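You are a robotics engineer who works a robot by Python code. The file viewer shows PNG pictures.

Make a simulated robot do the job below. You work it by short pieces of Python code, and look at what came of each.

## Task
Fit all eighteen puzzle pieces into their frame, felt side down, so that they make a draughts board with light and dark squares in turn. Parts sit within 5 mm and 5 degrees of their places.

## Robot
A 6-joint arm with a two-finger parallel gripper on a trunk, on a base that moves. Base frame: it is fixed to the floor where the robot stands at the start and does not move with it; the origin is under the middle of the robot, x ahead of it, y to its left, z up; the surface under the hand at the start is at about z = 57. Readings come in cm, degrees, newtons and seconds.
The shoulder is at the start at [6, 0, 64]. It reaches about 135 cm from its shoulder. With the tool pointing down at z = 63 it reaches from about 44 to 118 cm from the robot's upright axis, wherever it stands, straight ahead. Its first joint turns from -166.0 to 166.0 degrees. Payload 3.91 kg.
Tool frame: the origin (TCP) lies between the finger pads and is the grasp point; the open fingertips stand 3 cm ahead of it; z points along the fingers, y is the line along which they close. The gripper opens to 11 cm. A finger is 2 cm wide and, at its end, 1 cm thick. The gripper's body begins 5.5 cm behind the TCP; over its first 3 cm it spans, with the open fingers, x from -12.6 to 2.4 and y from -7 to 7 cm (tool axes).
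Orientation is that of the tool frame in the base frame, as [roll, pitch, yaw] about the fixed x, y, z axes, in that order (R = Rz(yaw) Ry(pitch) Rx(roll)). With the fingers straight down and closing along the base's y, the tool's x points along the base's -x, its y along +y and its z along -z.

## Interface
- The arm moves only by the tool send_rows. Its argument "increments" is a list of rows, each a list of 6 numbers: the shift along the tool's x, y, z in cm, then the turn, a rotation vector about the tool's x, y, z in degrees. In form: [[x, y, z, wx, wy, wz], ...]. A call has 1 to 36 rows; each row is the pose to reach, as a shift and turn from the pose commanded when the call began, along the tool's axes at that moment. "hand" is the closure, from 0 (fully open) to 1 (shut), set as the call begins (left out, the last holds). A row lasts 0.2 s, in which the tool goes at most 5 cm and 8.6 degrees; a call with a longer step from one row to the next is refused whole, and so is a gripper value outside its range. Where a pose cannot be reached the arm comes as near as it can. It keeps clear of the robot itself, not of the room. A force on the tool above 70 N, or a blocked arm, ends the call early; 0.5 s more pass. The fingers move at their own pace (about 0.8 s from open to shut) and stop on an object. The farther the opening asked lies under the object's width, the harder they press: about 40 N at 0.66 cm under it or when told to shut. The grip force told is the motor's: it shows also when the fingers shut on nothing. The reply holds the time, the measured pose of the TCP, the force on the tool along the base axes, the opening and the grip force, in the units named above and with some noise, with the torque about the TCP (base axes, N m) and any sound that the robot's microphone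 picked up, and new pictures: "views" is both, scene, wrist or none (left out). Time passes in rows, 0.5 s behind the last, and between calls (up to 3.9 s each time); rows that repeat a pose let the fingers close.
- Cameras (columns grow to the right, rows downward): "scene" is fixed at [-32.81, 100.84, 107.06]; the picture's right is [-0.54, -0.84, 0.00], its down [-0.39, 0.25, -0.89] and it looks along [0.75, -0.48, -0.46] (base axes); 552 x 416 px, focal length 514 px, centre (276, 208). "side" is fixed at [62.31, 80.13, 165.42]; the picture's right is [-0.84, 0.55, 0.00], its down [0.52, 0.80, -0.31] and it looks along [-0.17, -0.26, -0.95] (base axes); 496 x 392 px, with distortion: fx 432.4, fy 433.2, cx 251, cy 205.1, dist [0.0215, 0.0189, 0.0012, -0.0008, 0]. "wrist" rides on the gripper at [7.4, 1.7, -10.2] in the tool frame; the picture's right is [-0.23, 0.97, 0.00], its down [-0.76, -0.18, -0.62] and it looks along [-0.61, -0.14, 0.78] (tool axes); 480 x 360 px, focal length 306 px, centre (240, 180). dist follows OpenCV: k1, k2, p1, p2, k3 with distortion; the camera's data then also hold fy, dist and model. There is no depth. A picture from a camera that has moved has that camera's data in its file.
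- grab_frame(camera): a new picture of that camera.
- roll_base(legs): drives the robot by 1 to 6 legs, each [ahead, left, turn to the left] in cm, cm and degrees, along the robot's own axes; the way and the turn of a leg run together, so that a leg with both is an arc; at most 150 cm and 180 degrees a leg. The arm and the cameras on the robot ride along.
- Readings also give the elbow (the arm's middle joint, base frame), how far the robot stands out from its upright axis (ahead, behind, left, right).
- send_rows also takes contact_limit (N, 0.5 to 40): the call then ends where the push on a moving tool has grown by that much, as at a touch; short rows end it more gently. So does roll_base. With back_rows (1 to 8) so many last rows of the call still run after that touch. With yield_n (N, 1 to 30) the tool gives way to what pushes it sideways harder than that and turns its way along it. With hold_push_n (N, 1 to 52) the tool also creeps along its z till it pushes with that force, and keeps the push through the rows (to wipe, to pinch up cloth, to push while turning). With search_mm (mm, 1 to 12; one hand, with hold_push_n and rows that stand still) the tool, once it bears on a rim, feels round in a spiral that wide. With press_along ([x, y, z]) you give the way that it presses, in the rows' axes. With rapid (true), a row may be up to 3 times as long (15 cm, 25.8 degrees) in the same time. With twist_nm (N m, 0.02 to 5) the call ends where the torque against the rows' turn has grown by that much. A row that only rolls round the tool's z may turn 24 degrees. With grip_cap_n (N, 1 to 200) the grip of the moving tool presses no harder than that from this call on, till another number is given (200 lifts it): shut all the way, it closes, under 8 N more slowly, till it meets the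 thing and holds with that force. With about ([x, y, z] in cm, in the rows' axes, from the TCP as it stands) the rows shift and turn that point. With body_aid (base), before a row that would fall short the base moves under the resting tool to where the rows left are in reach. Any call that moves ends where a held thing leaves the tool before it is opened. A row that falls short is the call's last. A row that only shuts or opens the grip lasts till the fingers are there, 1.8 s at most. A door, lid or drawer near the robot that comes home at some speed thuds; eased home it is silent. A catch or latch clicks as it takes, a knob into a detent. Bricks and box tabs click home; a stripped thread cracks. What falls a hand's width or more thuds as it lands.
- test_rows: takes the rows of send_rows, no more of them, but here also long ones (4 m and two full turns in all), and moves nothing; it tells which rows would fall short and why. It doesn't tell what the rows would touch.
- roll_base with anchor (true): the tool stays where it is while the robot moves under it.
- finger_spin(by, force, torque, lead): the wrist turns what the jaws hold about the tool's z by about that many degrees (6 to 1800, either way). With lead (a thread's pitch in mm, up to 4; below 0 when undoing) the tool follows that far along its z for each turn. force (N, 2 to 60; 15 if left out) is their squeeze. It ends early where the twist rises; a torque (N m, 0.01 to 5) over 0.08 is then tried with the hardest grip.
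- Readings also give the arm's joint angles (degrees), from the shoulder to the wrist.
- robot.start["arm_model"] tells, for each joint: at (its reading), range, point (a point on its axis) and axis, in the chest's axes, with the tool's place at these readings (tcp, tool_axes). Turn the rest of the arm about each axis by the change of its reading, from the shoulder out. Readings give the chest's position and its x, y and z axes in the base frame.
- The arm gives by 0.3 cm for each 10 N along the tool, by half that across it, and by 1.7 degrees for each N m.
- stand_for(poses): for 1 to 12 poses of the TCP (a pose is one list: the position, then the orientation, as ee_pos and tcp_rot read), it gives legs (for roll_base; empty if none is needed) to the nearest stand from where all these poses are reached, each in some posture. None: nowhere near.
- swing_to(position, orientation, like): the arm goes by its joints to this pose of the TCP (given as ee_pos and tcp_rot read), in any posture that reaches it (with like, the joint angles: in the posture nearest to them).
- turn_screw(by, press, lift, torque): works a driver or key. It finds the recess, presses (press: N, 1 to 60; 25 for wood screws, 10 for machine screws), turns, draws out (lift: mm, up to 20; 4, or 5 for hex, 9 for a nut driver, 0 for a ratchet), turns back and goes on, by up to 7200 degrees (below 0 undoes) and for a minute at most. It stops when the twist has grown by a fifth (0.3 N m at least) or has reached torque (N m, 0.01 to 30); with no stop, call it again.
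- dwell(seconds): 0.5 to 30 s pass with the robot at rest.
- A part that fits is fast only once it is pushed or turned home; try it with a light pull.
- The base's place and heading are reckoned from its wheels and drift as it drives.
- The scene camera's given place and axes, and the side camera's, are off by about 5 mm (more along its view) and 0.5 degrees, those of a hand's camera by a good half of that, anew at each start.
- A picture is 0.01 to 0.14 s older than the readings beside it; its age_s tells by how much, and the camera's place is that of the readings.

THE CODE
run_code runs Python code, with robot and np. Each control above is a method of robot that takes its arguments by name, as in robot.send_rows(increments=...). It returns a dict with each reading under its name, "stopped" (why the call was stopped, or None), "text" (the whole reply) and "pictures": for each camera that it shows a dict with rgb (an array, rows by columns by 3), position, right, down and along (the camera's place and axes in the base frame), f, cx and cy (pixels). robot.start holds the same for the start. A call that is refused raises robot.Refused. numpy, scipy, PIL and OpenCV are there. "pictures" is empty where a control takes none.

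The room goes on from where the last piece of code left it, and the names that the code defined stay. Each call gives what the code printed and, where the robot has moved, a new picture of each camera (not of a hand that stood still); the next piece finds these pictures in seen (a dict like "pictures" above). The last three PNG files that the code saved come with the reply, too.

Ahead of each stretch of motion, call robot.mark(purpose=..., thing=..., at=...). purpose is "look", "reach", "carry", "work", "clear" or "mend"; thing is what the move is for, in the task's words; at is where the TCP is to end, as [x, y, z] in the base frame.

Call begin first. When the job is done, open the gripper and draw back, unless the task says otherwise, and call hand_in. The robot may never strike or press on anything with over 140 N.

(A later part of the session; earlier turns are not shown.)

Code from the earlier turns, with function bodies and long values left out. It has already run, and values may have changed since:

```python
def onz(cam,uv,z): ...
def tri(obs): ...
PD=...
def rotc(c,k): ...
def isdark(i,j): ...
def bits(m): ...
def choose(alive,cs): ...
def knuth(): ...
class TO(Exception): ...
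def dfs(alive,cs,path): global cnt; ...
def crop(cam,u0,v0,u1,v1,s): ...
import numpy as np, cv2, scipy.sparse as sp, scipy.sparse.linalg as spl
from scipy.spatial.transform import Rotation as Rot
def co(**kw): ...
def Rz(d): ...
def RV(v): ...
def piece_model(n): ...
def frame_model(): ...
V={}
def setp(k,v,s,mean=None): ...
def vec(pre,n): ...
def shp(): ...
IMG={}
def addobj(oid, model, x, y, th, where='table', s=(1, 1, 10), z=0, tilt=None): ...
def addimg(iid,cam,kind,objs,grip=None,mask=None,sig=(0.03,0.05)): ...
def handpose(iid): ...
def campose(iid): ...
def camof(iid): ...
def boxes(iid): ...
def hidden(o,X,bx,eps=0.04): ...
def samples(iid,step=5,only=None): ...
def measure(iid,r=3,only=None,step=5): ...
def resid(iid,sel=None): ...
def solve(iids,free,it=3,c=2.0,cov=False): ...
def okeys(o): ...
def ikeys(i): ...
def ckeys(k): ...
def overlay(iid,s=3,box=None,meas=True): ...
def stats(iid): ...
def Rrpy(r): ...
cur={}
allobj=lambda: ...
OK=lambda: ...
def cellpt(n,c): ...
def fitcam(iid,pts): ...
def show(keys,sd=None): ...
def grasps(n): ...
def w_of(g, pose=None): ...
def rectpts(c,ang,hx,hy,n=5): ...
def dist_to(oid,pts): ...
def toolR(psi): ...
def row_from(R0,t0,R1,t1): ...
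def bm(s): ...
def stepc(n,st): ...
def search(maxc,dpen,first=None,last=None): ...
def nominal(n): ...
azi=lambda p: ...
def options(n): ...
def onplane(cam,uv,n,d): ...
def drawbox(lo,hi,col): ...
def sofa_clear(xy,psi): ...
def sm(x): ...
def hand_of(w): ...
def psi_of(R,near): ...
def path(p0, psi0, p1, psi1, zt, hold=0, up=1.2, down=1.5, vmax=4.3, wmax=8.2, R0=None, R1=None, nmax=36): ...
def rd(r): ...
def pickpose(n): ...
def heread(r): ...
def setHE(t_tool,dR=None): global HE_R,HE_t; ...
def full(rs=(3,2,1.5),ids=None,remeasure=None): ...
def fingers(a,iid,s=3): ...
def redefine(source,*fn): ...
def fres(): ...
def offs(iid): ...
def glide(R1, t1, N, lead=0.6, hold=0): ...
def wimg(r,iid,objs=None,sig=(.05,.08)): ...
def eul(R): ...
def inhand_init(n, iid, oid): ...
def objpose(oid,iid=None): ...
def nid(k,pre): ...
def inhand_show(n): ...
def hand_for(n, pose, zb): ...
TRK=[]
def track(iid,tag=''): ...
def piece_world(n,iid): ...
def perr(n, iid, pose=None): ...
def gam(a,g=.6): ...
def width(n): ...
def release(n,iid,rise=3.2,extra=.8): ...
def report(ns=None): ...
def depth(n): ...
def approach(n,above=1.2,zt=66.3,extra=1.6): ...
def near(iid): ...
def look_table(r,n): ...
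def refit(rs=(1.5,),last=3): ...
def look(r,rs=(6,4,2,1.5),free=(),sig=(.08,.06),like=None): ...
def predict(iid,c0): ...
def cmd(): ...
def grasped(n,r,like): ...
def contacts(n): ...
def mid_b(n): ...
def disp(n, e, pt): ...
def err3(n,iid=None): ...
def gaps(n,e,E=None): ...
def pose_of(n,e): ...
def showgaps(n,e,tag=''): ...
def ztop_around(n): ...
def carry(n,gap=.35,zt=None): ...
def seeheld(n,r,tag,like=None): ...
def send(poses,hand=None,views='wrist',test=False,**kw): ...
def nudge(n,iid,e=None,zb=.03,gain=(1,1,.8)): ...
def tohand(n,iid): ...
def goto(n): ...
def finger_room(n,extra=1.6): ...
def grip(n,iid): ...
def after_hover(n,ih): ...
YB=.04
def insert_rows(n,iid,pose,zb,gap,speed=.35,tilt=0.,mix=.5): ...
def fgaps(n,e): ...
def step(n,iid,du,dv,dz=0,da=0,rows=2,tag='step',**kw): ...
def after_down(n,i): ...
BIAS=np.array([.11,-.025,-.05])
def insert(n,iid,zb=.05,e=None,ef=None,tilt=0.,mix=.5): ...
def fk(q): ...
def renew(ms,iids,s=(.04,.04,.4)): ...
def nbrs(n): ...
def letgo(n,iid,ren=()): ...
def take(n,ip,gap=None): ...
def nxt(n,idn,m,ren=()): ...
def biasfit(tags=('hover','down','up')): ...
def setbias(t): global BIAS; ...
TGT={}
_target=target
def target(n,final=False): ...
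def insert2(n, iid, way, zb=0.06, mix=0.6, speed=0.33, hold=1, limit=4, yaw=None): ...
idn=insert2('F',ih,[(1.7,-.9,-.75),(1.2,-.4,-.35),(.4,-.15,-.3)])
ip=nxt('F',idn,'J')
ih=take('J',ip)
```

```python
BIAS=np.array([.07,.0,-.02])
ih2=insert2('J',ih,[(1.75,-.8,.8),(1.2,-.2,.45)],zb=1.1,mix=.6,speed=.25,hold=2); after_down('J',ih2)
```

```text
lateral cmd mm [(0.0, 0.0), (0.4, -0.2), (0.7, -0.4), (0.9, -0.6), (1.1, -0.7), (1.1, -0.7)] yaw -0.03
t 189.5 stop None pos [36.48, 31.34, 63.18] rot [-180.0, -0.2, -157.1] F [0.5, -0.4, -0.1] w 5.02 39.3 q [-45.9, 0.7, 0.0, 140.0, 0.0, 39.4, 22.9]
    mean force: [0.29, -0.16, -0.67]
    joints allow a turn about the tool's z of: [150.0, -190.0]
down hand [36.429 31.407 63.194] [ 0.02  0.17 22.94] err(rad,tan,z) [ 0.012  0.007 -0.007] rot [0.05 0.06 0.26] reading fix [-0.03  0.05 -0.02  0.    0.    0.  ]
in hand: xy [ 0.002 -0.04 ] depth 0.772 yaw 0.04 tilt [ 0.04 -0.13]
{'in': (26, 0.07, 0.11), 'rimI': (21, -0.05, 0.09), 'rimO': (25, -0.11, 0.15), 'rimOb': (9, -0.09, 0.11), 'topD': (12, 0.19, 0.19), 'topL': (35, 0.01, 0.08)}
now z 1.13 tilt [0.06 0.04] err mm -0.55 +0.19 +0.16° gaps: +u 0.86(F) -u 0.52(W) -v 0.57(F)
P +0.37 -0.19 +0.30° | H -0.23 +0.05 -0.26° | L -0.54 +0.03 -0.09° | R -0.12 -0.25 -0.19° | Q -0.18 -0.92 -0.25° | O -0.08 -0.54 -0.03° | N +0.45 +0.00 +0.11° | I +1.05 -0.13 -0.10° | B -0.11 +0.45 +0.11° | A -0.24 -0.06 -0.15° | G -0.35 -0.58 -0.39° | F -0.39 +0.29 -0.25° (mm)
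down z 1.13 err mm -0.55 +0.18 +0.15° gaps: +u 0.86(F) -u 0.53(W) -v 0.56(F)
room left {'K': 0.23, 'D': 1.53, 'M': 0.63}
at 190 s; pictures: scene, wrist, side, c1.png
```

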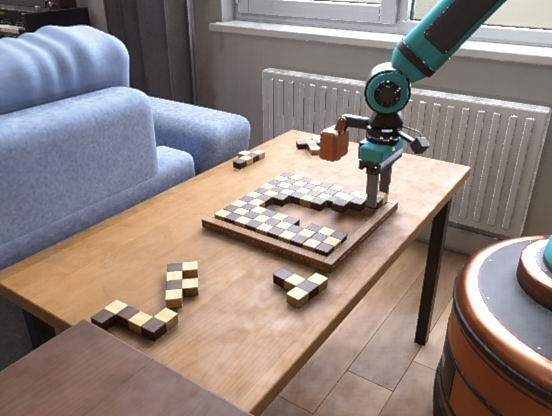

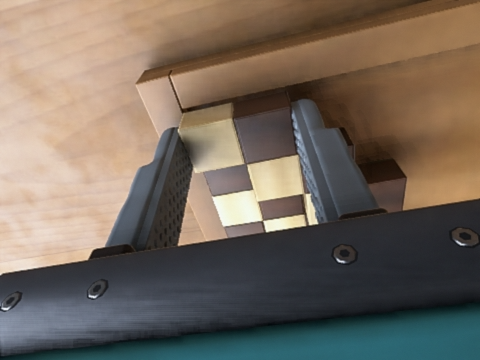

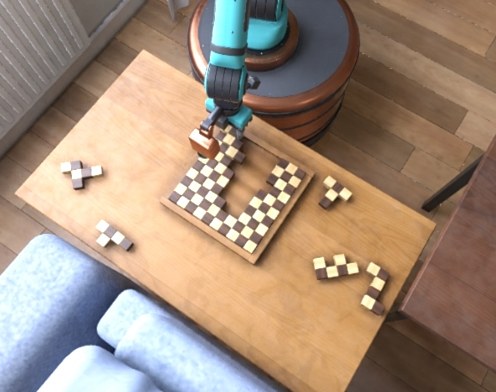

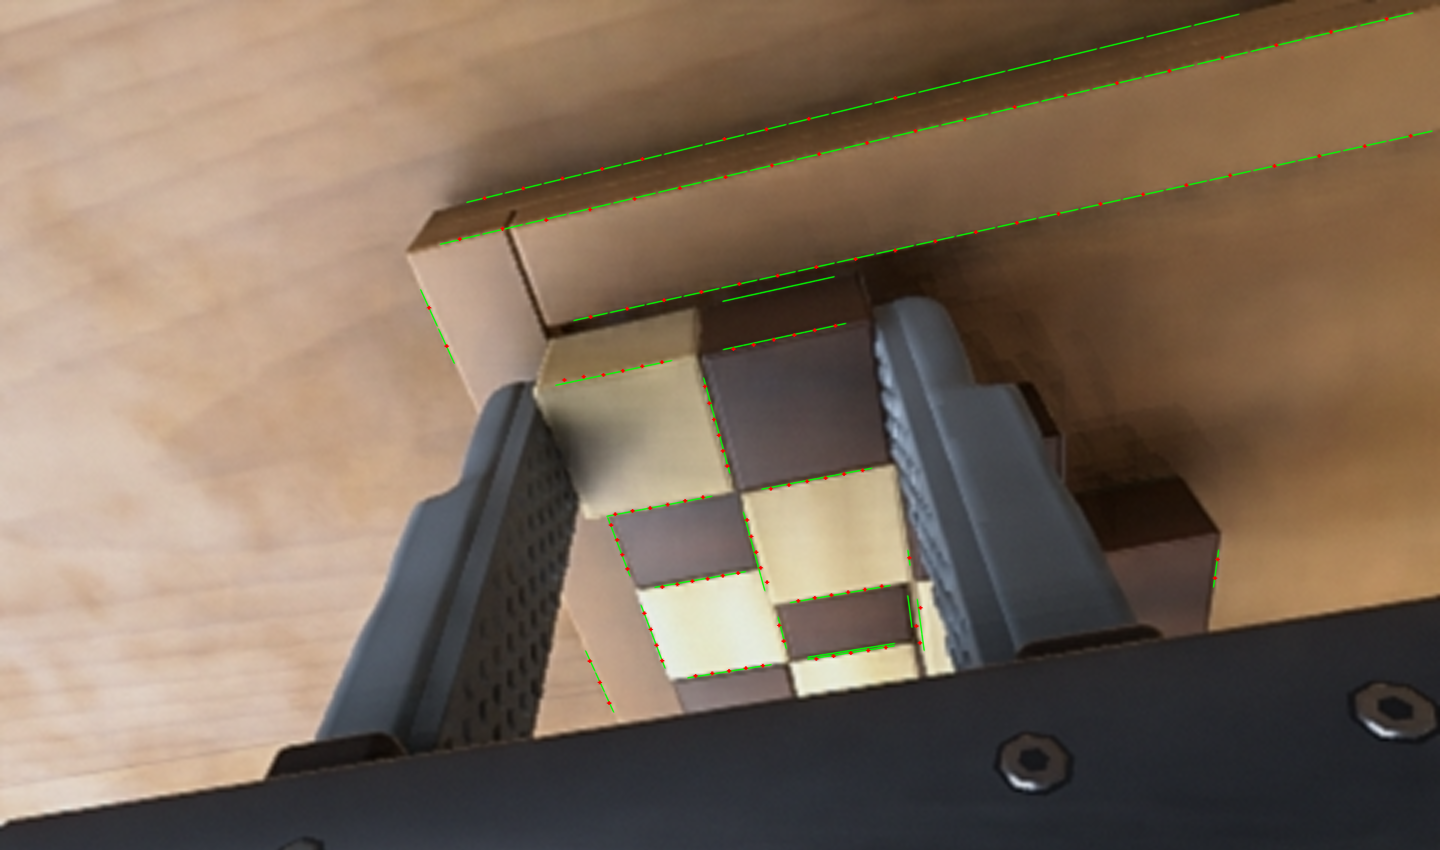

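```python
BIAS=np.array([.05,.01,-.02])
idn=insert2('J',ih2,[(.9,-.15,.1),(.5,.1,0)],zb=.06,mix=.6); after_down('J',idn)
```

```text
lateral cmd mm [(0.1, -0.1), (0.2, -0.2), (0.4, -0.3), (0.4, -0.3), (0.4, -0.3)] yaw -0.04
t 190.9 stop None pos [36.55, 31.46, 62.03] rot [-180.0, -0.2, -157.1] F [0.1, -0.1, -0.2] w 5.02 39.7 q [-45.8, 1.7, 0.0, 140.4, 0.0, 38.0, 22.8]
    joints allow a turn about the tool's z of: [150.0, -190.0]
down hand [36.532 31.388 62.134] [-0.05  0.2  22.92] err(rad,tan,z) [ 0.043 -0.041 -0.002] rot [0.   0.12 0.27] reading fix [-0.02  0.03 -0.   -0.    0.    0.  ]
in hand: xy [ 0.004 -0.038] depth 0.772 yaw 0.07 tilt [ 0.03 -0.12]
{'in': (23, 0.13, 0.13), 'rimI': (20, 0.02, 0.07), 'rimO': (22, -0.04, 0.14), 'rimOb': (7, 0.08, 0.09), 'topD': (13, 0.25, 0.25), 'topL': (30, 0.03, 0.08)}
now z 0.07 tilt [-0.02  0.09] err mm +0.31 -0.41 +0.16° gaps: +u -0.01(F) -u 1.38(W) -v -0.04(F)
P +0.38 -0.19 +0.30° | H -0.23 +0.05 -0.26° | L -0.53 +0.03 -0.09° | R -0.11 -0.24 -0.19° | Q -0.18 -0.91 -0.25° | O -0.08 -0.53 -0.03° | N +0.45 +0.01 +0.11° | I +1.05 -0.13 -0.10° | B -0.11 +0.45 +0.11° | A -0.23 -0.07 -0.15° | G -0.32 -0.58 -0.39° | F -0.35 +0.28 -0.26° (mm)
down z 0.07 err mm +0.28 -0.41 +0.16° gaps: +u 0.06(F) -u 1.36(W) -v -0.03(F)
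room left {'K': 1.05, 'D': 0.71, 'M': 1.22}
at 191 s; pictures: scene, wrist, side, c1.png
```

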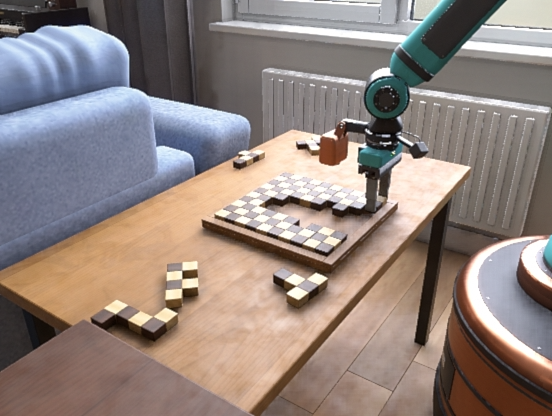

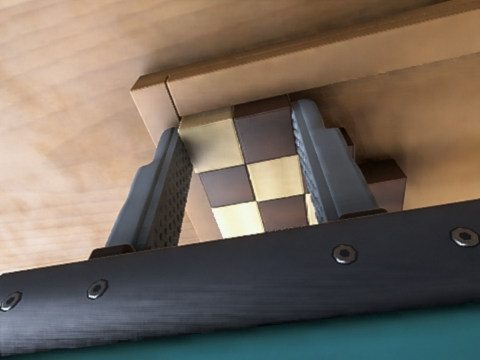

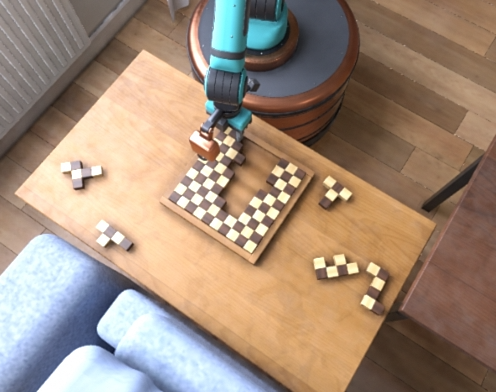

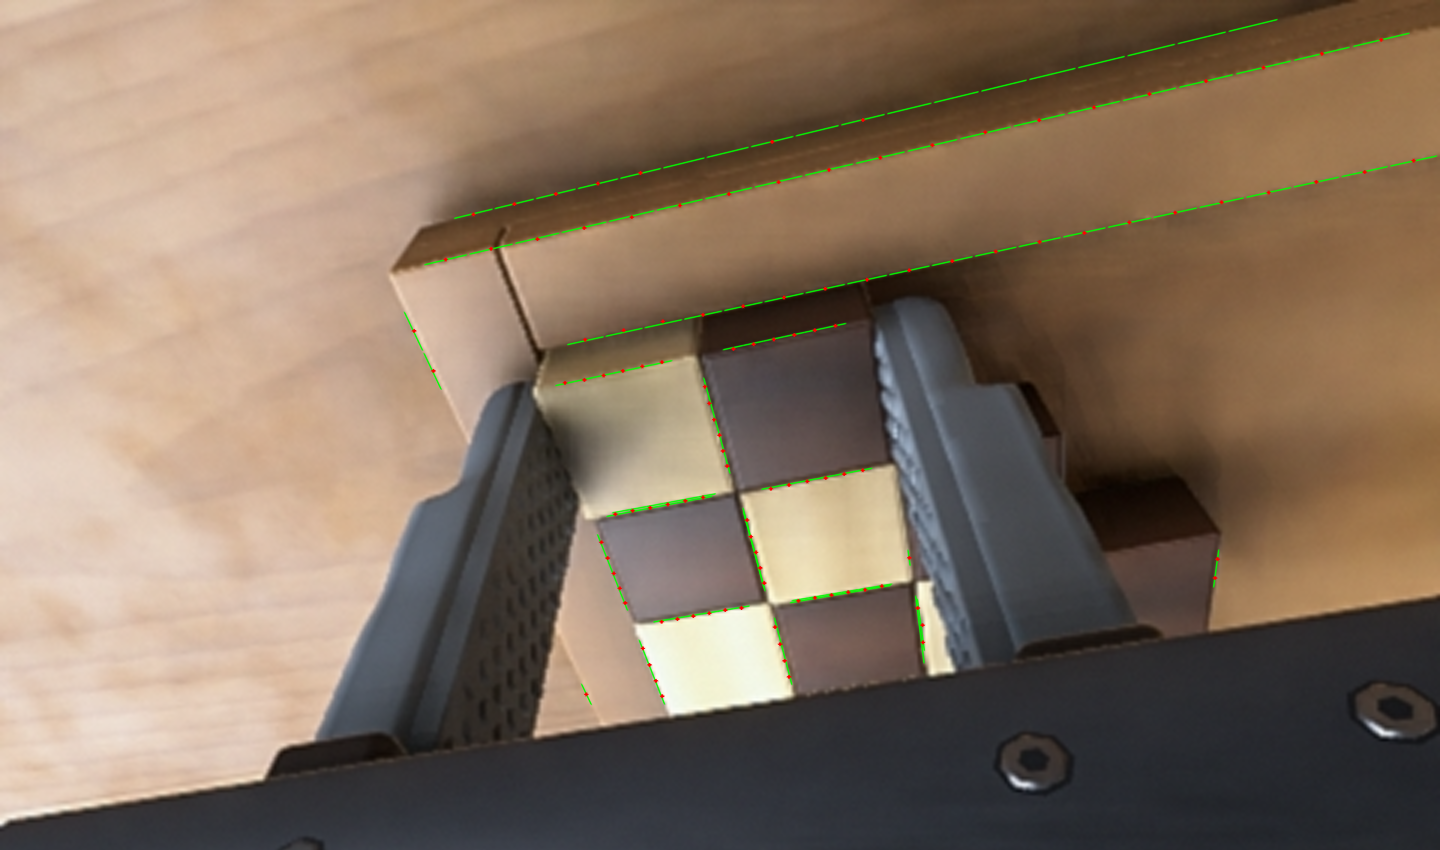

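```python
renew(['F'],[idn]); ip=nxt('J',idn,'K')
```

```text
t 193.0 stop None pos [36.56, 31.37, 65.33] rot [180.0, -0.1, -157.5] F [-0.5, 0.8, 0.3] w 5.92 0.1 q [-45.7, -1.0, 0.0, 138.8, 0.0, 42.4, 23.3]
    joints allow a turn about the tool's z of: [150.0, -190.0]
up hand [36.604 31.404 65.306] [ 0.02  0.29 22.37] err(rad,tan,z) [ 0.105 -0.081 -0.03 ] rot [ 0.11  0.18 -0.27] reading fix [ 0.07  0.08 -0.05 -0.01  0.    0.02]
{'in': (40, 0.04, 0.08), 'rimI': (22, -0.02, 0.14), 'rimO': (29, -0.03, 0.07), 'rimOb': (8, -0.29, 0.29), 'topD': (20, 0.03, 0.21), 'topL': (49, -0.07, 0.1)}
P +0.38 -0.19 +0.30° | H -0.22 +0.05 -0.26° | L -0.53 +0.03 -0.08° | R -0.11 -0.24 -0.19° | Q -0.18 -0.91 -0.24° | O -0.08 -0.53 -0.03° | N +0.45 +0.01 +0.11° | I +1.05 -0.13 -0.10° | B -0.11 +0.45 +0.11° | A -0.23 -0.07 -0.15° | G -0.34 -0.57 -0.36° | F -0.27 +0.23 -0.27° | J -0.16 -0.24 -0.08° (mm)
15 every row is in reach sofa 9.2
t 196.3 stop None pos [76.27, 40.14, 62.73] rot [179.6, -0.2, -69.6] F [-1.1, 0.4, -0.6] w 4.11 0.1 q [-29.9, 30.4, 0.0, 96.3, -0.1, 53.2, -80.4]
    joints allow a turn about the tool's z of: [250.0, -90.0]
{'in': (24, 0.03, 0.06), 'topD': (10, 0.17, 0.17), 'topL': (38, -0.05, 0.14)}
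pre hand [76.163 40.288 62.738] [  0.21   0.15 110.28] err(rad,tan,z) [ 0.083 -0.097 -0.098] rot [-0.11  0.23 -0.09] reading fix [ 0.01 -0.02  0.    0.    0.01 -0.01]
moved [-0.    0.    0.02]
(np.float64(10.478102928216824), 'frame')
at 196 s; pictures: scene, wrist, side, c1.png
```

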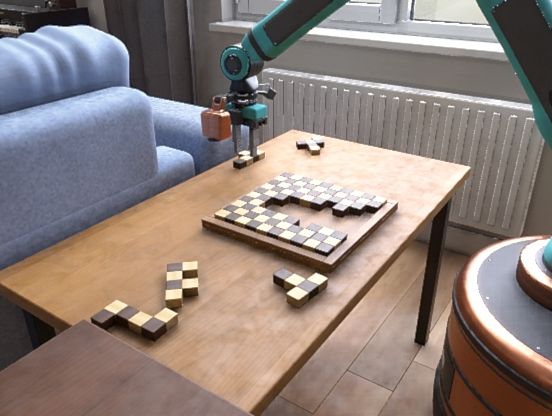

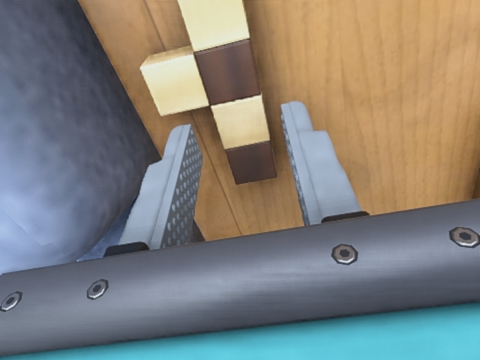

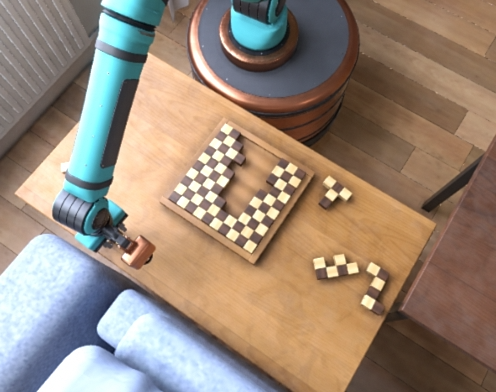

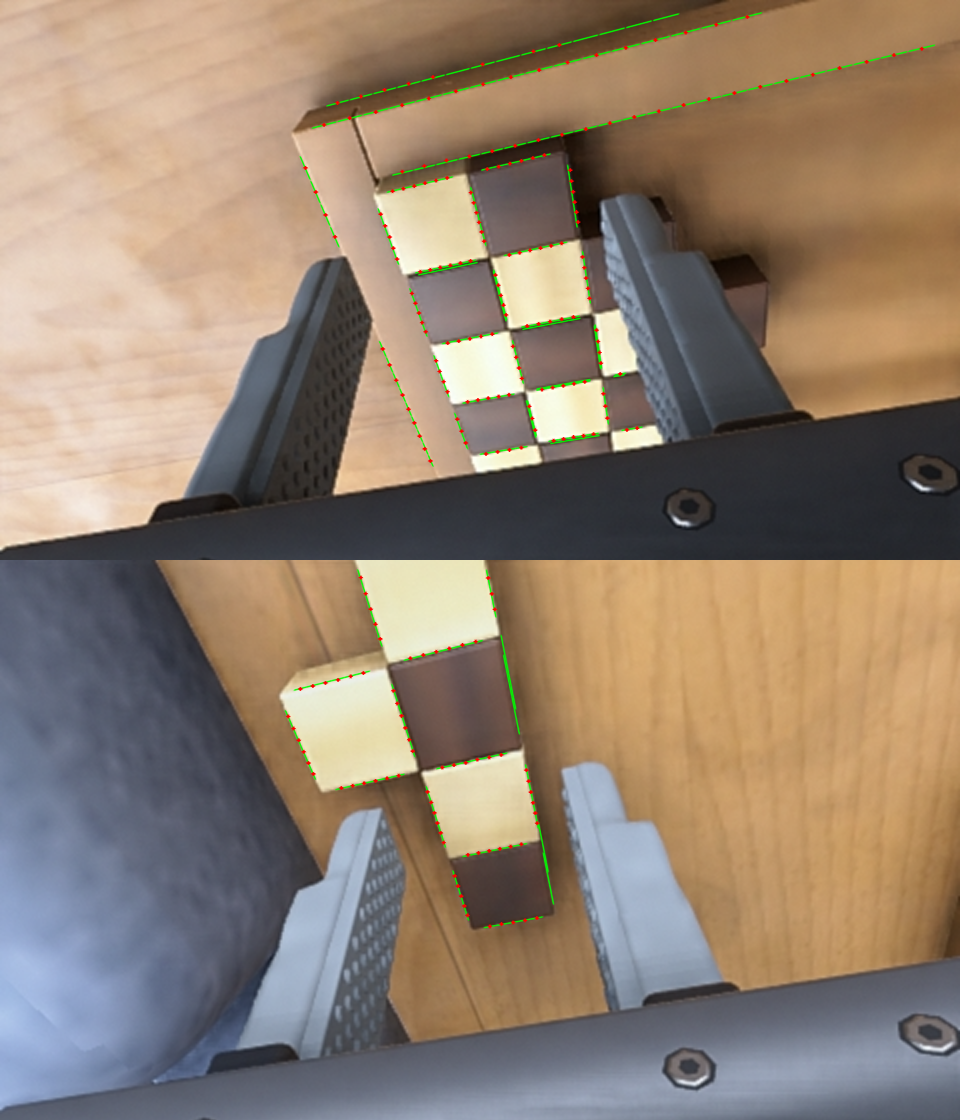

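```python
TGT['K']=(-.035,.02,0); ih=take('K',ip)
```

```text
finger room (np.float64(10.478102928216824), 'frame')
t 197.4 stop None pos [76.07, 40.3, 60.9] rot [179.7, -0.2, -69.6] F [-0.5, 0.0, -0.2] w 4.11 0.1 q [-30.0, 31.3, 0.0, 97.1, -0.1, 51.6, -80.2]
    joints allow a turn about the tool's z of: [250.0, -90.0]
t 198.5 stop None pos [76.1, 40.2, 60.96] rot [-179.9, -0.2, -69.7] F [0.4, -1.0, 1.7] w 2.39 39.4 q [-30.0, 31.2, 0.0, 97.3, -0.2, 51.2, -80.2]
    mean force: [0.32, 0.16, 1.18]
    joints allow a turn about the tool's z of: [250.0, -90.0]
in hand: xy [0.017 0.008] depth 0.728 yaw 0.37 tilt [ 0.   -0.12]
grip hand [76.073 40.419 60.908] [ -0.     0.12 110.32] err(rad,tan,z) [ 0.144 -0.015 -0.055] rot [-0.12  0.02 -0.11] reading fix [ 0.   -0.01 -0.12 -0.    0.01 -0.  ]
{'in': (23, 0.06, 0.08), 'topD': (9, 0.06, 0.08), 'topL': (28, 0.06, 0.24)}
bias [ 0.079 -0.055 -0.028]
target err mm -0.35 +0.20 +0.00° gaps: +u 1.11(J) -u 0.73(W) -v 1.31(J)
18 every row is in reach sofa 9.1
t 202.4 stop None pos [32.96, 39.65, 64.07] rot [180.0, 0.1, -67.6] F [0.6, 0.4, 0.4] w 2.39 39.3 q [-55.9, 3.5, 0.0, 135.3, 0.0, 41.2, -56.5]
    joints allow a turn about the tool's z of: [230.0, -110.0]
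hover hand [32.904 39.716 64.101] [ -0.03   0.03 112.35] err(rad,tan,z) [ 0.026 -0.064 -0.039] rot [ 0.07 -0.07 -0.1 ] reading fix [-0.   -0.    0.1   0.01  0.02  0.  ]
in hand: xy [0.014 0.004] depth 0.730 yaw 0.36 tilt [-0.05  0.  ]
{'botD': (11, 0.28, 0.29), 'in': (57, 0.06, 0.11), 'rimI': (4, 0.27, 0.27), 'rimO': (7, 0.22, 0.22), 'topD': (51, 0.11, 0.29), 'topL': (55, -0.03, 0.18)}
now z 2.00 tilt [-0.03 -0.08] err mm -0.70 -0.17 -0.11° gaps: +u 1.53(J) -u 0.28(W) -v 0.94(J)
P +0.38 -0.19 +0.30° | H -0.22 +0.05 -0.26° | L -0.53 +0.04 -0.09° | R -0.11 -0.24 -0.19° | Q -0.18 -0.91 -0.25° | O -0.08 -0.53 -0.02° | N +0.46 -0.01 +0.13° | I +1.06 -0.14 -0.10° | B -0.11 +0.43 +0.11° | A -0.23 -0.07 -0.15° | G -0.32 -0.59 -0.37° | F -0.27 +0.26 -0.27° | J -0.18 -0.19 -0.03° (mm)
in hand: xy [0.014 0.004] depth 0.729 yaw 0.36 tilt [-0.05  0.  ]
hover err mm -0.72 -0.14 -0.13° gaps: +u 1.48(J) -u 0.24(W) -v 0.90(J)
at 202 s; pictures: scene, wrist, side, c1.png
```

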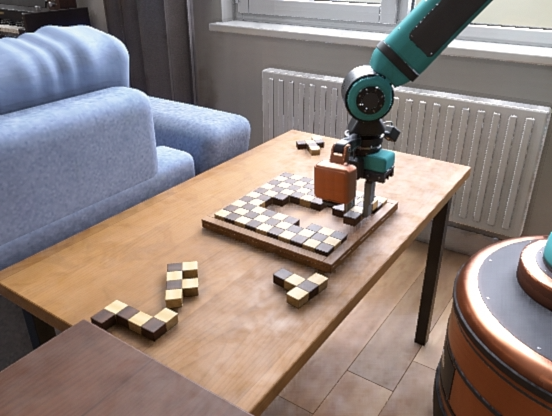

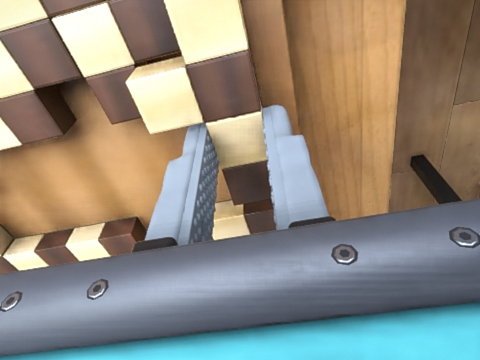

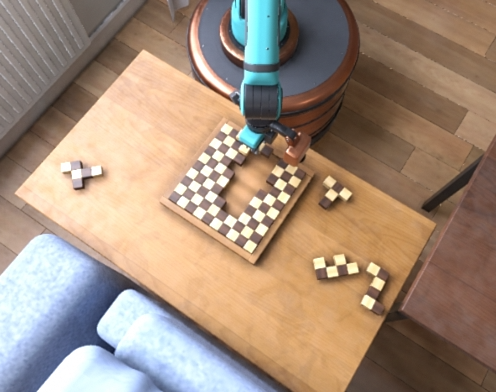

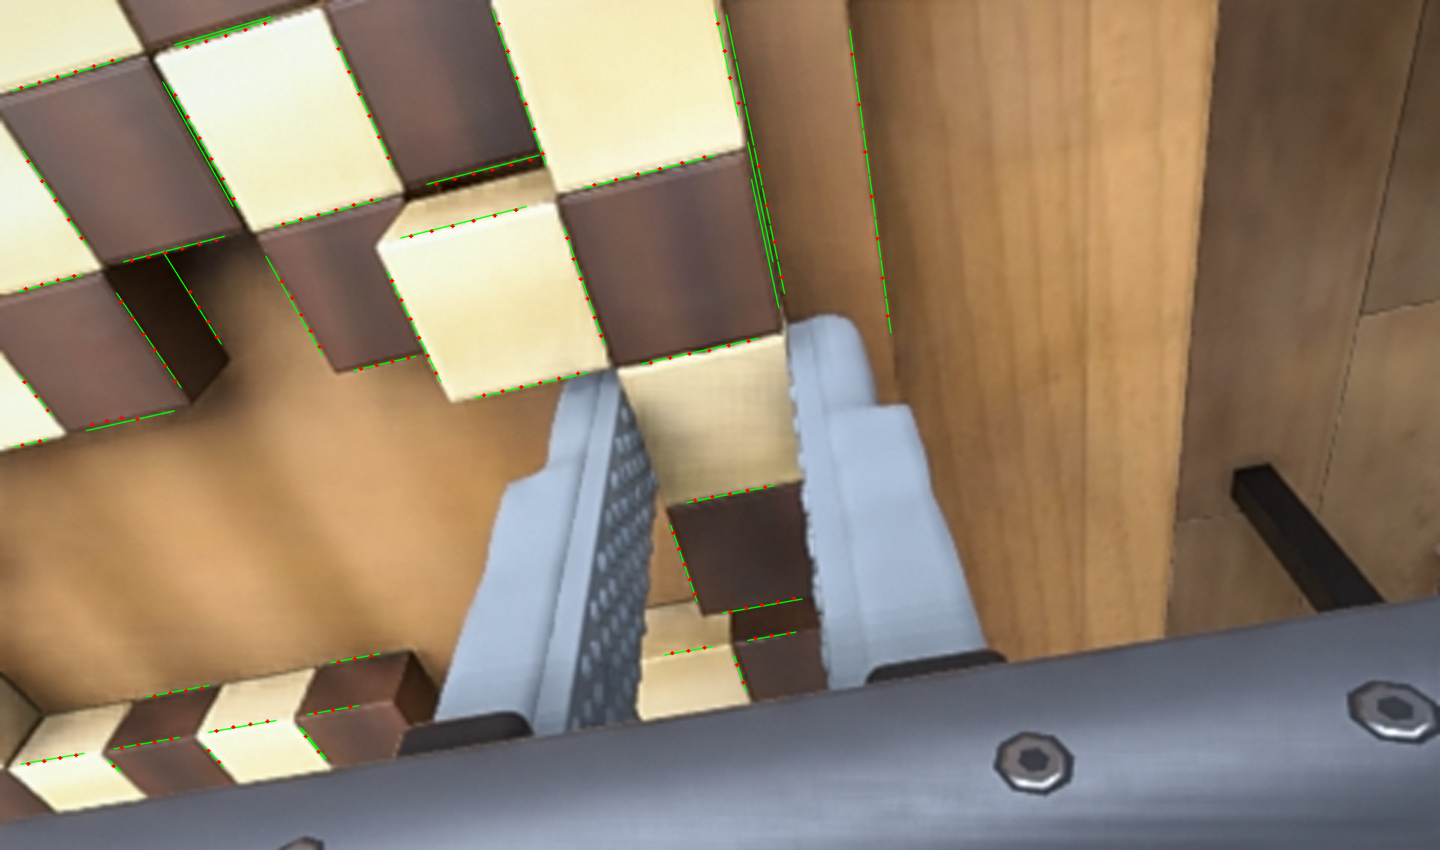

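```python
BIAS=np.array([.05,-.05,-.03]); idn=insert2('K',ih,[(1.7,-.45,-.1),(1.2,-.15,-.15),(.8,-.15,-.25),(.3,-.3,-.35)],yaw=0); after_down('K',idn)
```

```text
lateral cmd mm [(0.1, -0.1), (0.3, -0.1), (0.5, -0.1), (0.5, -0.2), (0.4, -0.3), (0.3, -0.3), (0.3, -0.3)] yaw 0.03
t 204.1 stop None pos [32.99, 39.7, 62.19] rot [179.9, -0.1, -67.4] F [2.1, 0.5, -0.1] w 2.39 39.6 q [-55.9, 5.1, 0.0, 136.1, -0.2, 38.7, -56.5]
    joints allow a turn about the tool's z of: [230.0, -110.0]
down hand [32.923 39.696 62.251] [  0.03   0.03 112.55] err(rad,tan,z) [ 0.012 -0.045  0.055] rot [ 0.1  -0.03  0.07] reading fix [-0.04 -0.02 -0.07 -0.    0.02 -0.02]
in hand: xy [0.016 0.005] depth 0.731 yaw 0.39 tilt [-0.08 -0.08]
{'botD': (14, 0.3, 0.37), 'in': (37, 0.08, 0.12), 'rimI': (4, 0.7, 0.74), 'rimO': (6, -0.05, 0.08), 'topD': (38, 0.06, 0.25), 'topL': (41, -0.04, 0.2)}
now z 0.15 tilt [ 0.05 -0.06] err mm -0.58 -0.37 +0.12° gaps: +u 1.22(J) -u 0.38(W) -v 0.68(J)
P +0.38 -0.19 +0.30° | H -0.22 +0.05 -0.26° | L -0.53 +0.04 -0.09° | R -0.11 -0.24 -0.19° | Q -0.18 -0.91 -0.25° | O -0.08 -0.53 -0.02° | N +0.47 +0.00 +0.14° | I +1.06 -0.14 -0.10° | B -0.11 +0.44 +0.11° | A -0.22 -0.07 -0.15° | G -0.28 -0.60 -0.39° | F -0.24 +0.24 -0.27° | J -0.17 -0.21 +0.00° (mm)
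down z 0.15 err mm -0.58 -0.42 +0.09° gaps: +u 1.26(J) -u 0.40(W) -v 0.68(J)
room left {'C': 1.29}
at 204 s; pictures: scene, wrist, side, c1.png
```

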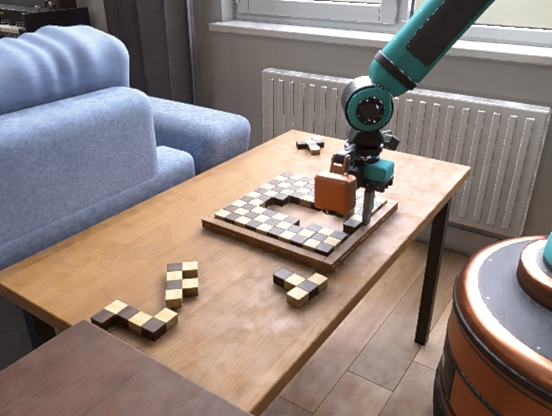

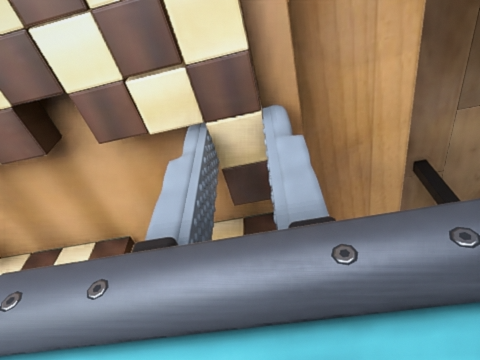

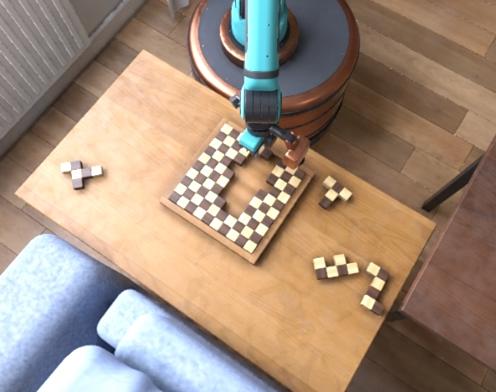

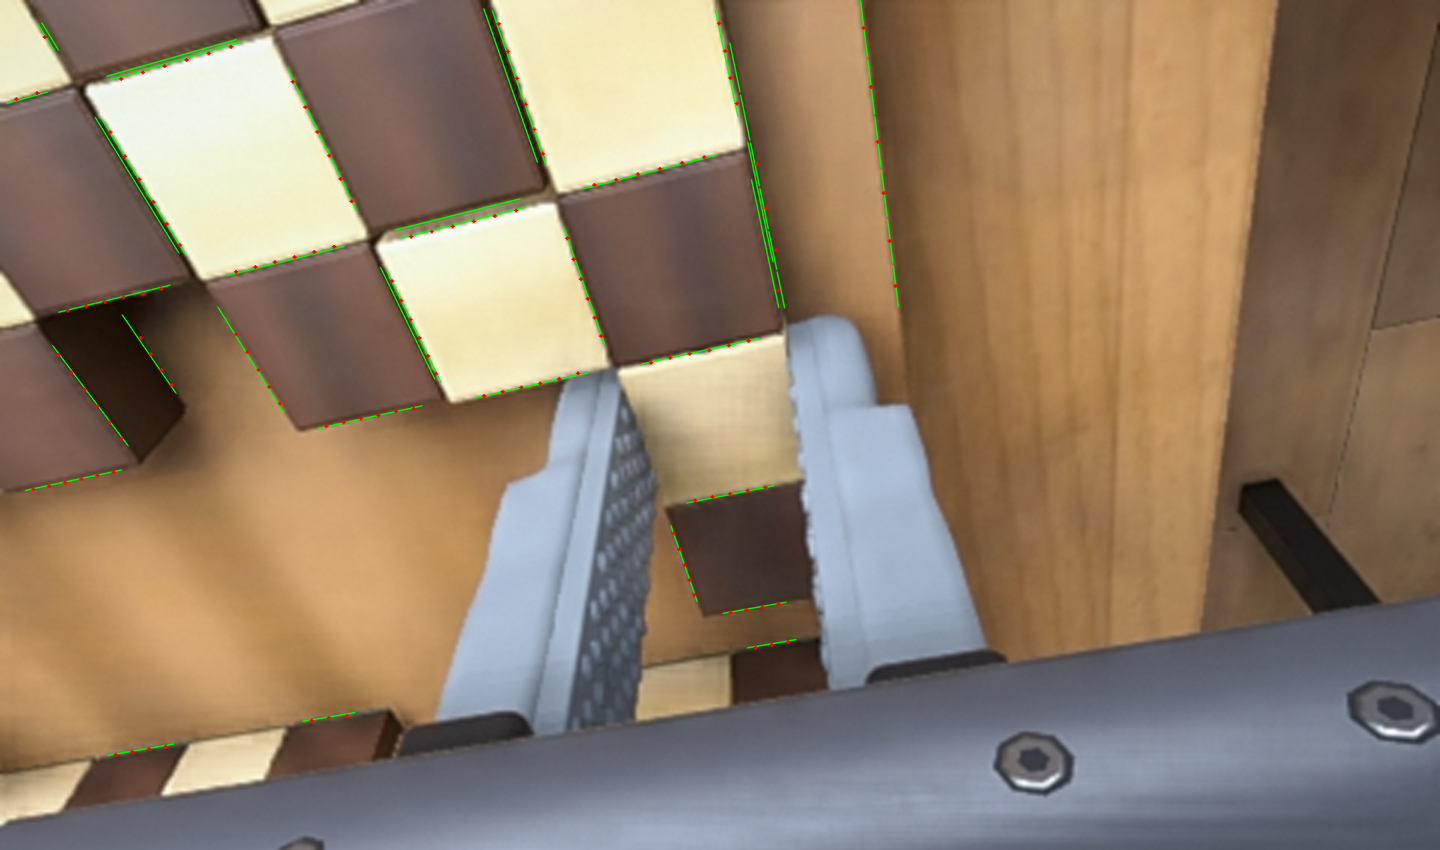

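```python
ip=nxt('K',idn,'C')
```

```text
t 206.2 stop None pos [33.04, 39.71, 65.31] rot [179.9, -0.1, -67.4] F [0.2, 0.0, 0.6] w 3.28 0.0 q [-55.9, 2.5, 0.0, 134.6, -0.1, 42.7, -56.6]
    joints allow a turn about the tool's z of: [230.0, -110.0]
up hand [32.929 39.753 65.356] [  0.03   0.11 112.55] err(rad,tan,z) [ 0.063 -0.018 -0.041] rot [0.03 0.02 0.07] reading fix [-0.01 -0.04 -0.04 -0.04  0.01 -0.01]
{'botD': (13, 0.27, 0.27), 'in': (81, -0.05, 0.1), 'rimI': (4, -0.05, 0.12), 'rimO': (6, 0.02, 0.02), 'topD': (47, 0.03, 0.16), 'topL': (71, -0.17, 0.19)}
P +0.39 -0.19 +0.30° | H -0.21 +0.05 -0.25° | L -0.52 +0.04 -0.09° | R -0.10 -0.23 -0.19° | Q -0.17 -0.91 -0.25° | O -0.07 -0.53 -0.02° | N +0.47 +0.02 +0.14° | I +1.06 -0.12 -0.10° | B -0.12 +0.46 +0.12° | A -0.22 -0.07 -0.15° | G -0.32 -0.59 -0.36° | F -0.25 +0.22 -0.26° | J -0.18 -0.25 +0.04° | K -0.04 -0.14 +0.50° (mm)
15 every row is in reach sofa 40.9
t 209.3 stop None pos [21.58, 60.09, 62.72] rot [179.8, 0.0, 15.9] F [0.1, 1.2, 0.6] w 9.35 0.1 q [-75.6, 15.8, 0.0, 120.3, -0.1, 43.8, -120.2]
    joints allow a turn about the tool's z of: [290.0, -50.0]
{'in': (24, 0.12, 0.15), 'rimI': (1, 0.59, 0.59), 'rimO': (8, 0.28, 0.5), 'topD': (16, -0.05, 0.39), 'topL': (48, -0.05, 0.21)}
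pre hand [21.46  60.146 62.816] [   0.09    0.08 -164.17] err(rad,tan,z) [ 0.042 -0.017 -0.019] rot [-0.12  0.03  0.01] reading fix [-0.01 -0.07 -0.04 -0.    0.02 -0.  ]
moved [0.   0.01 0.08]
(np.float64(1.324663334394062), 'frame')
at 209 s; pictures: scene, wrist, side, c1.png
```

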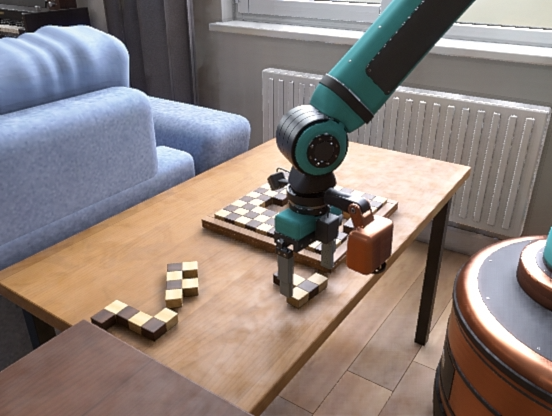

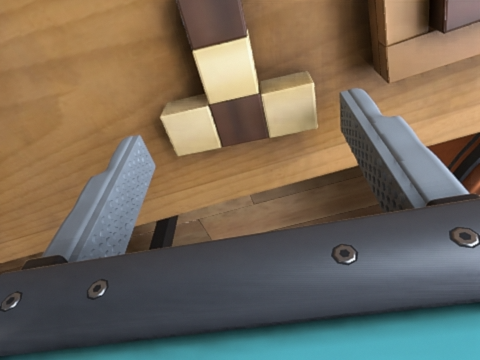

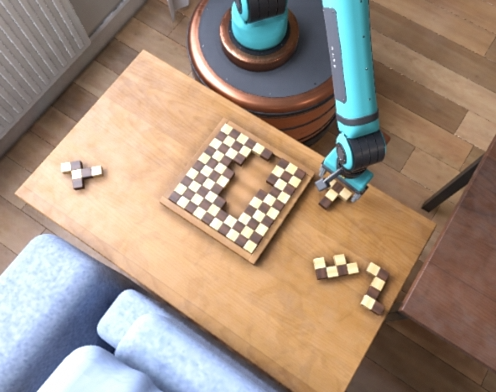

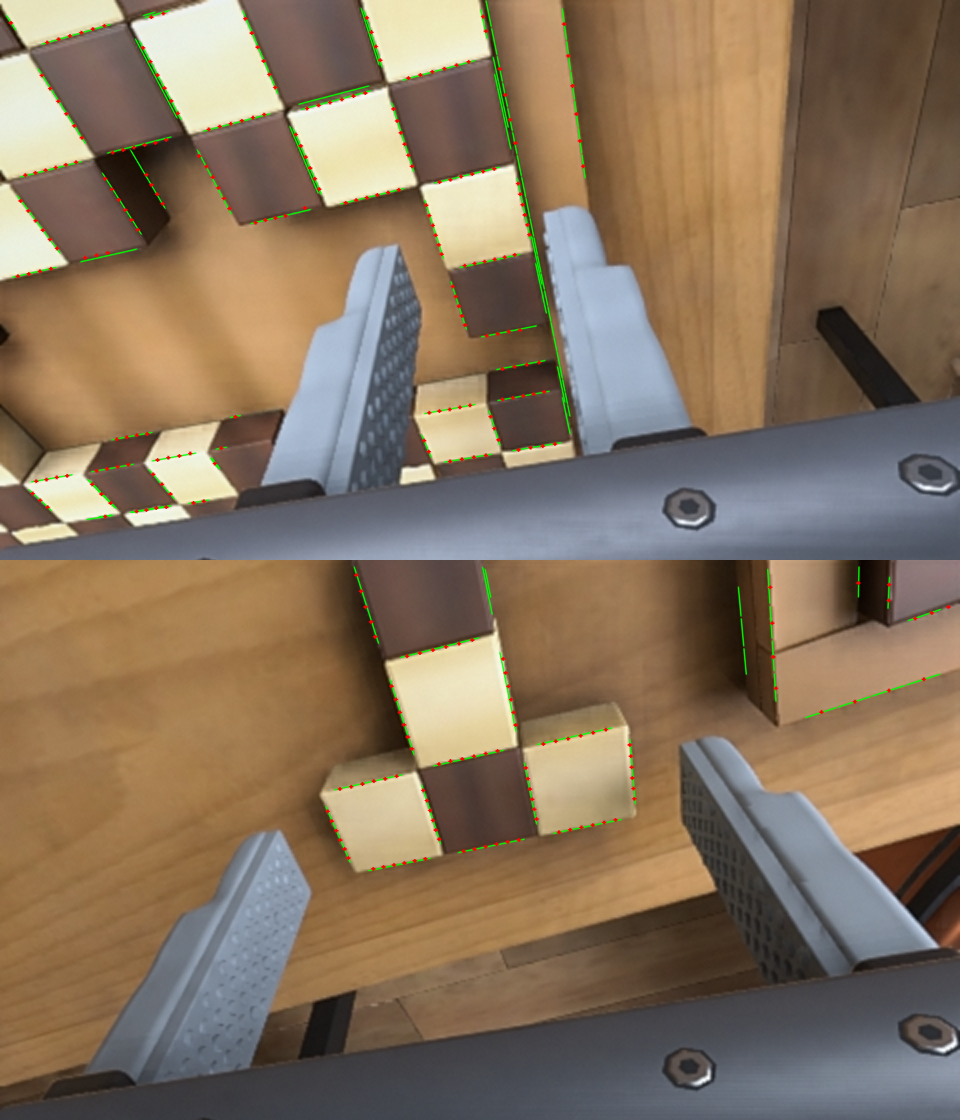

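```python
def biasfit(tags=('hover','down','up')):
    A=[];Y=[]
    for iid,tag,Rc,tc,_ in TRK:
        if iid not in IMG or tag not in tags: continue
        R,t=handpose(iid); a=Rz(-azi(t)); A.append([1,(np.hypot(t[0]-6.1,t[1])-60)/20,(azi(t)-45)/20]); Y.append(a@(t-tc))
    A=np.array(A);Y=np.array(Y); C=np.linalg.solve(A.T@A+np.diag([0,.7,.7]),A.T@Y); return C,(Y-A@C).std(0)
print(biasfit(('hover','down')))
TGT['C']=(.0,.015,.05); ih=take('C',ip)
```

```text
(array([[ 0.08106631, -0.03865705, -0.04493311],
       [ 0.03144387, -0.01567335, -0.05543376],
       [ 0.00501157, -0.04979215,  0.00029085]]), array([0.04269742, 0.03131258, 0.04705936]))
finger room (np.float64(1.324663334394062), 'frame')
t 210.5 stop None pos [21.56, 60.13, 60.83] rot [179.9, 0.0, 15.8] F [0.7, -0.1, -0.6] w 9.35 0.0 q [-75.5, 17.1, 0.0, 121.0, 0.0, 41.7, -120.3]
    joints allow a turn about the tool's z of: [290.0, -50.0]
t 211.5 stop None pos [21.51, 60.13, 60.8] rot [179.9, 0.1, 15.8] F [0.7, -0.8, 1.4] w 7.61 39.0 q [-75.6, 17.1, 0.0, 121.0, 0.0, 41.7, -120.2]
    mean force: [0.12, 0.07, 0.4]
    joints allow a turn about the tool's z of: [290.0, -50.0]
in hand: xy [0.078 0.014] depth 0.769 yaw 0.25 tilt [-0.03  0.04]
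grip hand [21.46  60.152 60.866] [   0.03   -0.04 -164.21] err(rad,tan,z) [ 0.086 -0.044 -0.021] rot [ 0.02  0.04 -0.11] reading fix [-0.03  0.01  0.08  0.01  0.02 -0.  ]
{'in': (24, 0.1, 0.13), 'rimI': (1, 0.74, 0.74), 'rimO': (7, 0.12, 0.12), 'topD': (11, 0.16, 0.26), 'topL': (33, -0.07, 0.37)}
bias [ 0.074 -0.068 -0.026]
target err mm +0.00 +0.15 +0.05° gaps: -u 1.03(K) +v 1.21(B) -v 0.93(K)
18 every row is in reach sofa 38.9
t 215.4 stop None pos [33.43, 45.5, 64.05] rot [179.9, -0.1, -67.2] F [-0.4, -0.3, 0.3] w 7.61 39.3 q [-59.0, 7.8, 0.0, 129.8, 0.0, 42.4, -53.8]
    joints allow a turn about the tool's z of: [220.0, -120.0]
hover hand [33.367 45.54  64.101] [  0.17   0.14 112.75] err(rad,tan,z) [ 0.09  -0.053  0.008] rot [-0.06  0.22  0.13] reading fix [-0.09  0.02 -0.02 -0.03 -0.02 -0.12]
in hand: xy [ 0.07  -0.006] depth 0.772 yaw 0.05 tilt [-0.   -0.17]
{'botD': (5, 0.38, 0.38), 'in': (80, 0.02, 0.13), 'rimO': (5, 0.12, 0.12), 'topD': (46, 0.0, 0.43), 'topL': (89, -0.18, 0.22)}
now z 2.04 tilt [0.03 0.17] err mm +0.12 +0.21 -0.02° gaps: -u 1.09(K) +v 1.10(B) -v 0.98(K)
P +0.38 -0.20 +0.30° | H -0.22 +0.04 -0.26° | L -0.53 +0.04 -0.09° | R -0.11 -0.22 -0.20° | Q -0.18 -0.90 -0.25° | O -0.06 -0.53 -0.02° | N +0.49 +0.02 +0.14° | I +1.09 -0.11 -0.12° | B -0.13 +0.45 +0.12° | A -0.22 -0.08 -0.15° | G -0.31 -0.58 -0.34° | F -0.24 +0.20 -0.26° | J -0.17 -0.27 +0.03° | K -0.01 -0.23 +0.50° (mm)
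in hand: xy [ 0.071 -0.005] depth 0.771 yaw 0.05 tilt [-0.   -0.17]
hover err mm +0.13 +0.17 -0.01° gaps: -u 1.07(K) +v 1.11(B) -v 1.02(K)
at 215 s; pictures: scene, wrist, side, c1.png
```

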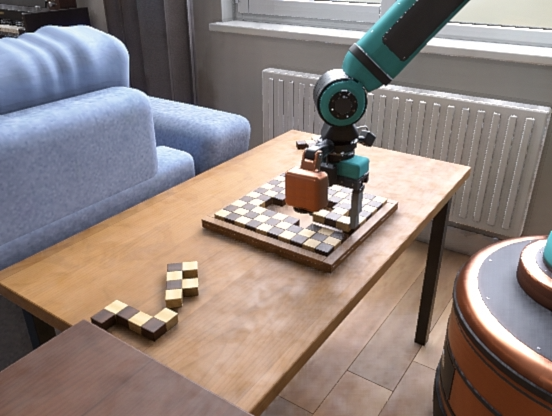

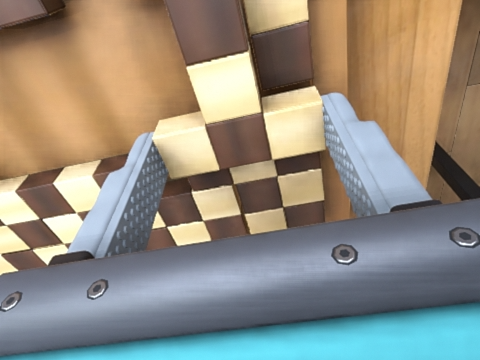

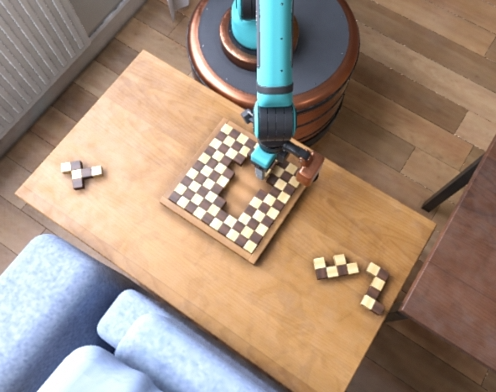

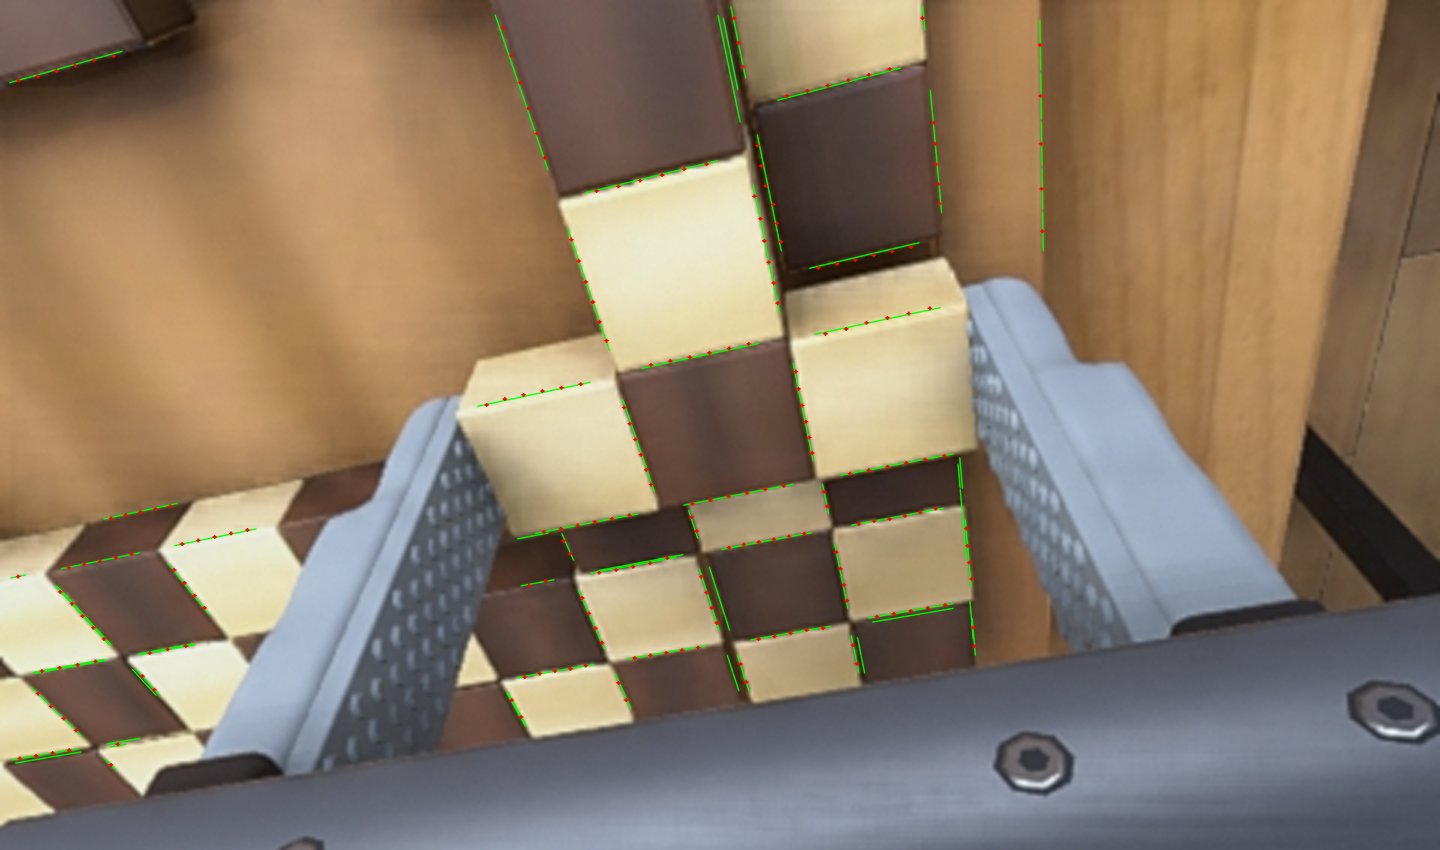

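```python
idn=insert2('C',ih,[(1.6,.1,.15),(.8,-.1,.25),(.3,-.3,.35)],yaw=.05); after_down('C',idn)
```

```text
lateral cmd mm [(0.0, 0.0), (0.0, 0.1), (-0.1, 0.1), (-0.2, 0.2), (-0.3, 0.2), (-0.4, 0.3), (-0.4, 0.3)] yaw 0.07
t 217.2 stop None pos [33.3, 45.48, 62.18] rot [179.8, -0.1, -67.2] F [1.1, -0.5, -0.1] w 7.61 39.1 q [-59.0, 9.3, 0.0, 130.7, 0.0, 40.0, -53.8]
    joints allow a turn about the tool's z of: [220.0, -120.0]
down hand [33.311 45.491 62.106] [  0.19   0.1  112.76] err(rad,tan,z) [ 0.034 -0.075 -0.03 ] rot [-0.02  0.22  0.07] reading fix [ 0.02  0.06 -0.08 -0.01 -0.03  0.  ]
in hand: xy [ 0.074 -0.007] depth 0.774 yaw 0.05 tilt [ 0.03 -0.17]
{'botD': (6, 0.34, 0.34), 'in': (62, 0.04, 0.08), 'rimO': (6, 0.22, 0.22), 'topD': (28, -0.08, 0.33), 'topL': (77, -0.05, 0.17)}
now z 0.04 tilt [0.07 0.22] err mm -0.63 +0.05 -0.02° gaps: -u 0.30(K) +v 1.22(B) -v 0.90(K)
P +0.38 -0.20 +0.30° | H -0.22 +0.04 -0.26° | L -0.52 +0.04 -0.09° | R -0.11 -0.22 -0.20° | Q -0.18 -0.90 -0.26° | O -0.06 -0.54 -0.01° | N +0.49 +0.01 +0.14° | I +1.08 -0.09 -0.13° | B -0.15 +0.48 +0.12° | A -0.22 -0.08 -0.15° | G -0.31 -0.60 -0.34° | F -0.24 +0.19 -0.26° | J -0.17 -0.28 +0.02° | K -0.02 -0.28 +0.53° (mm)
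down z 0.05 err mm -0.66 +0.00 -0.05° gaps: -u 0.27(K) +v 1.29(B) -v 0.88(K)
room left {'M': 0.88}
at 217 s; pictures: scene, wrist, side, c1.png
```

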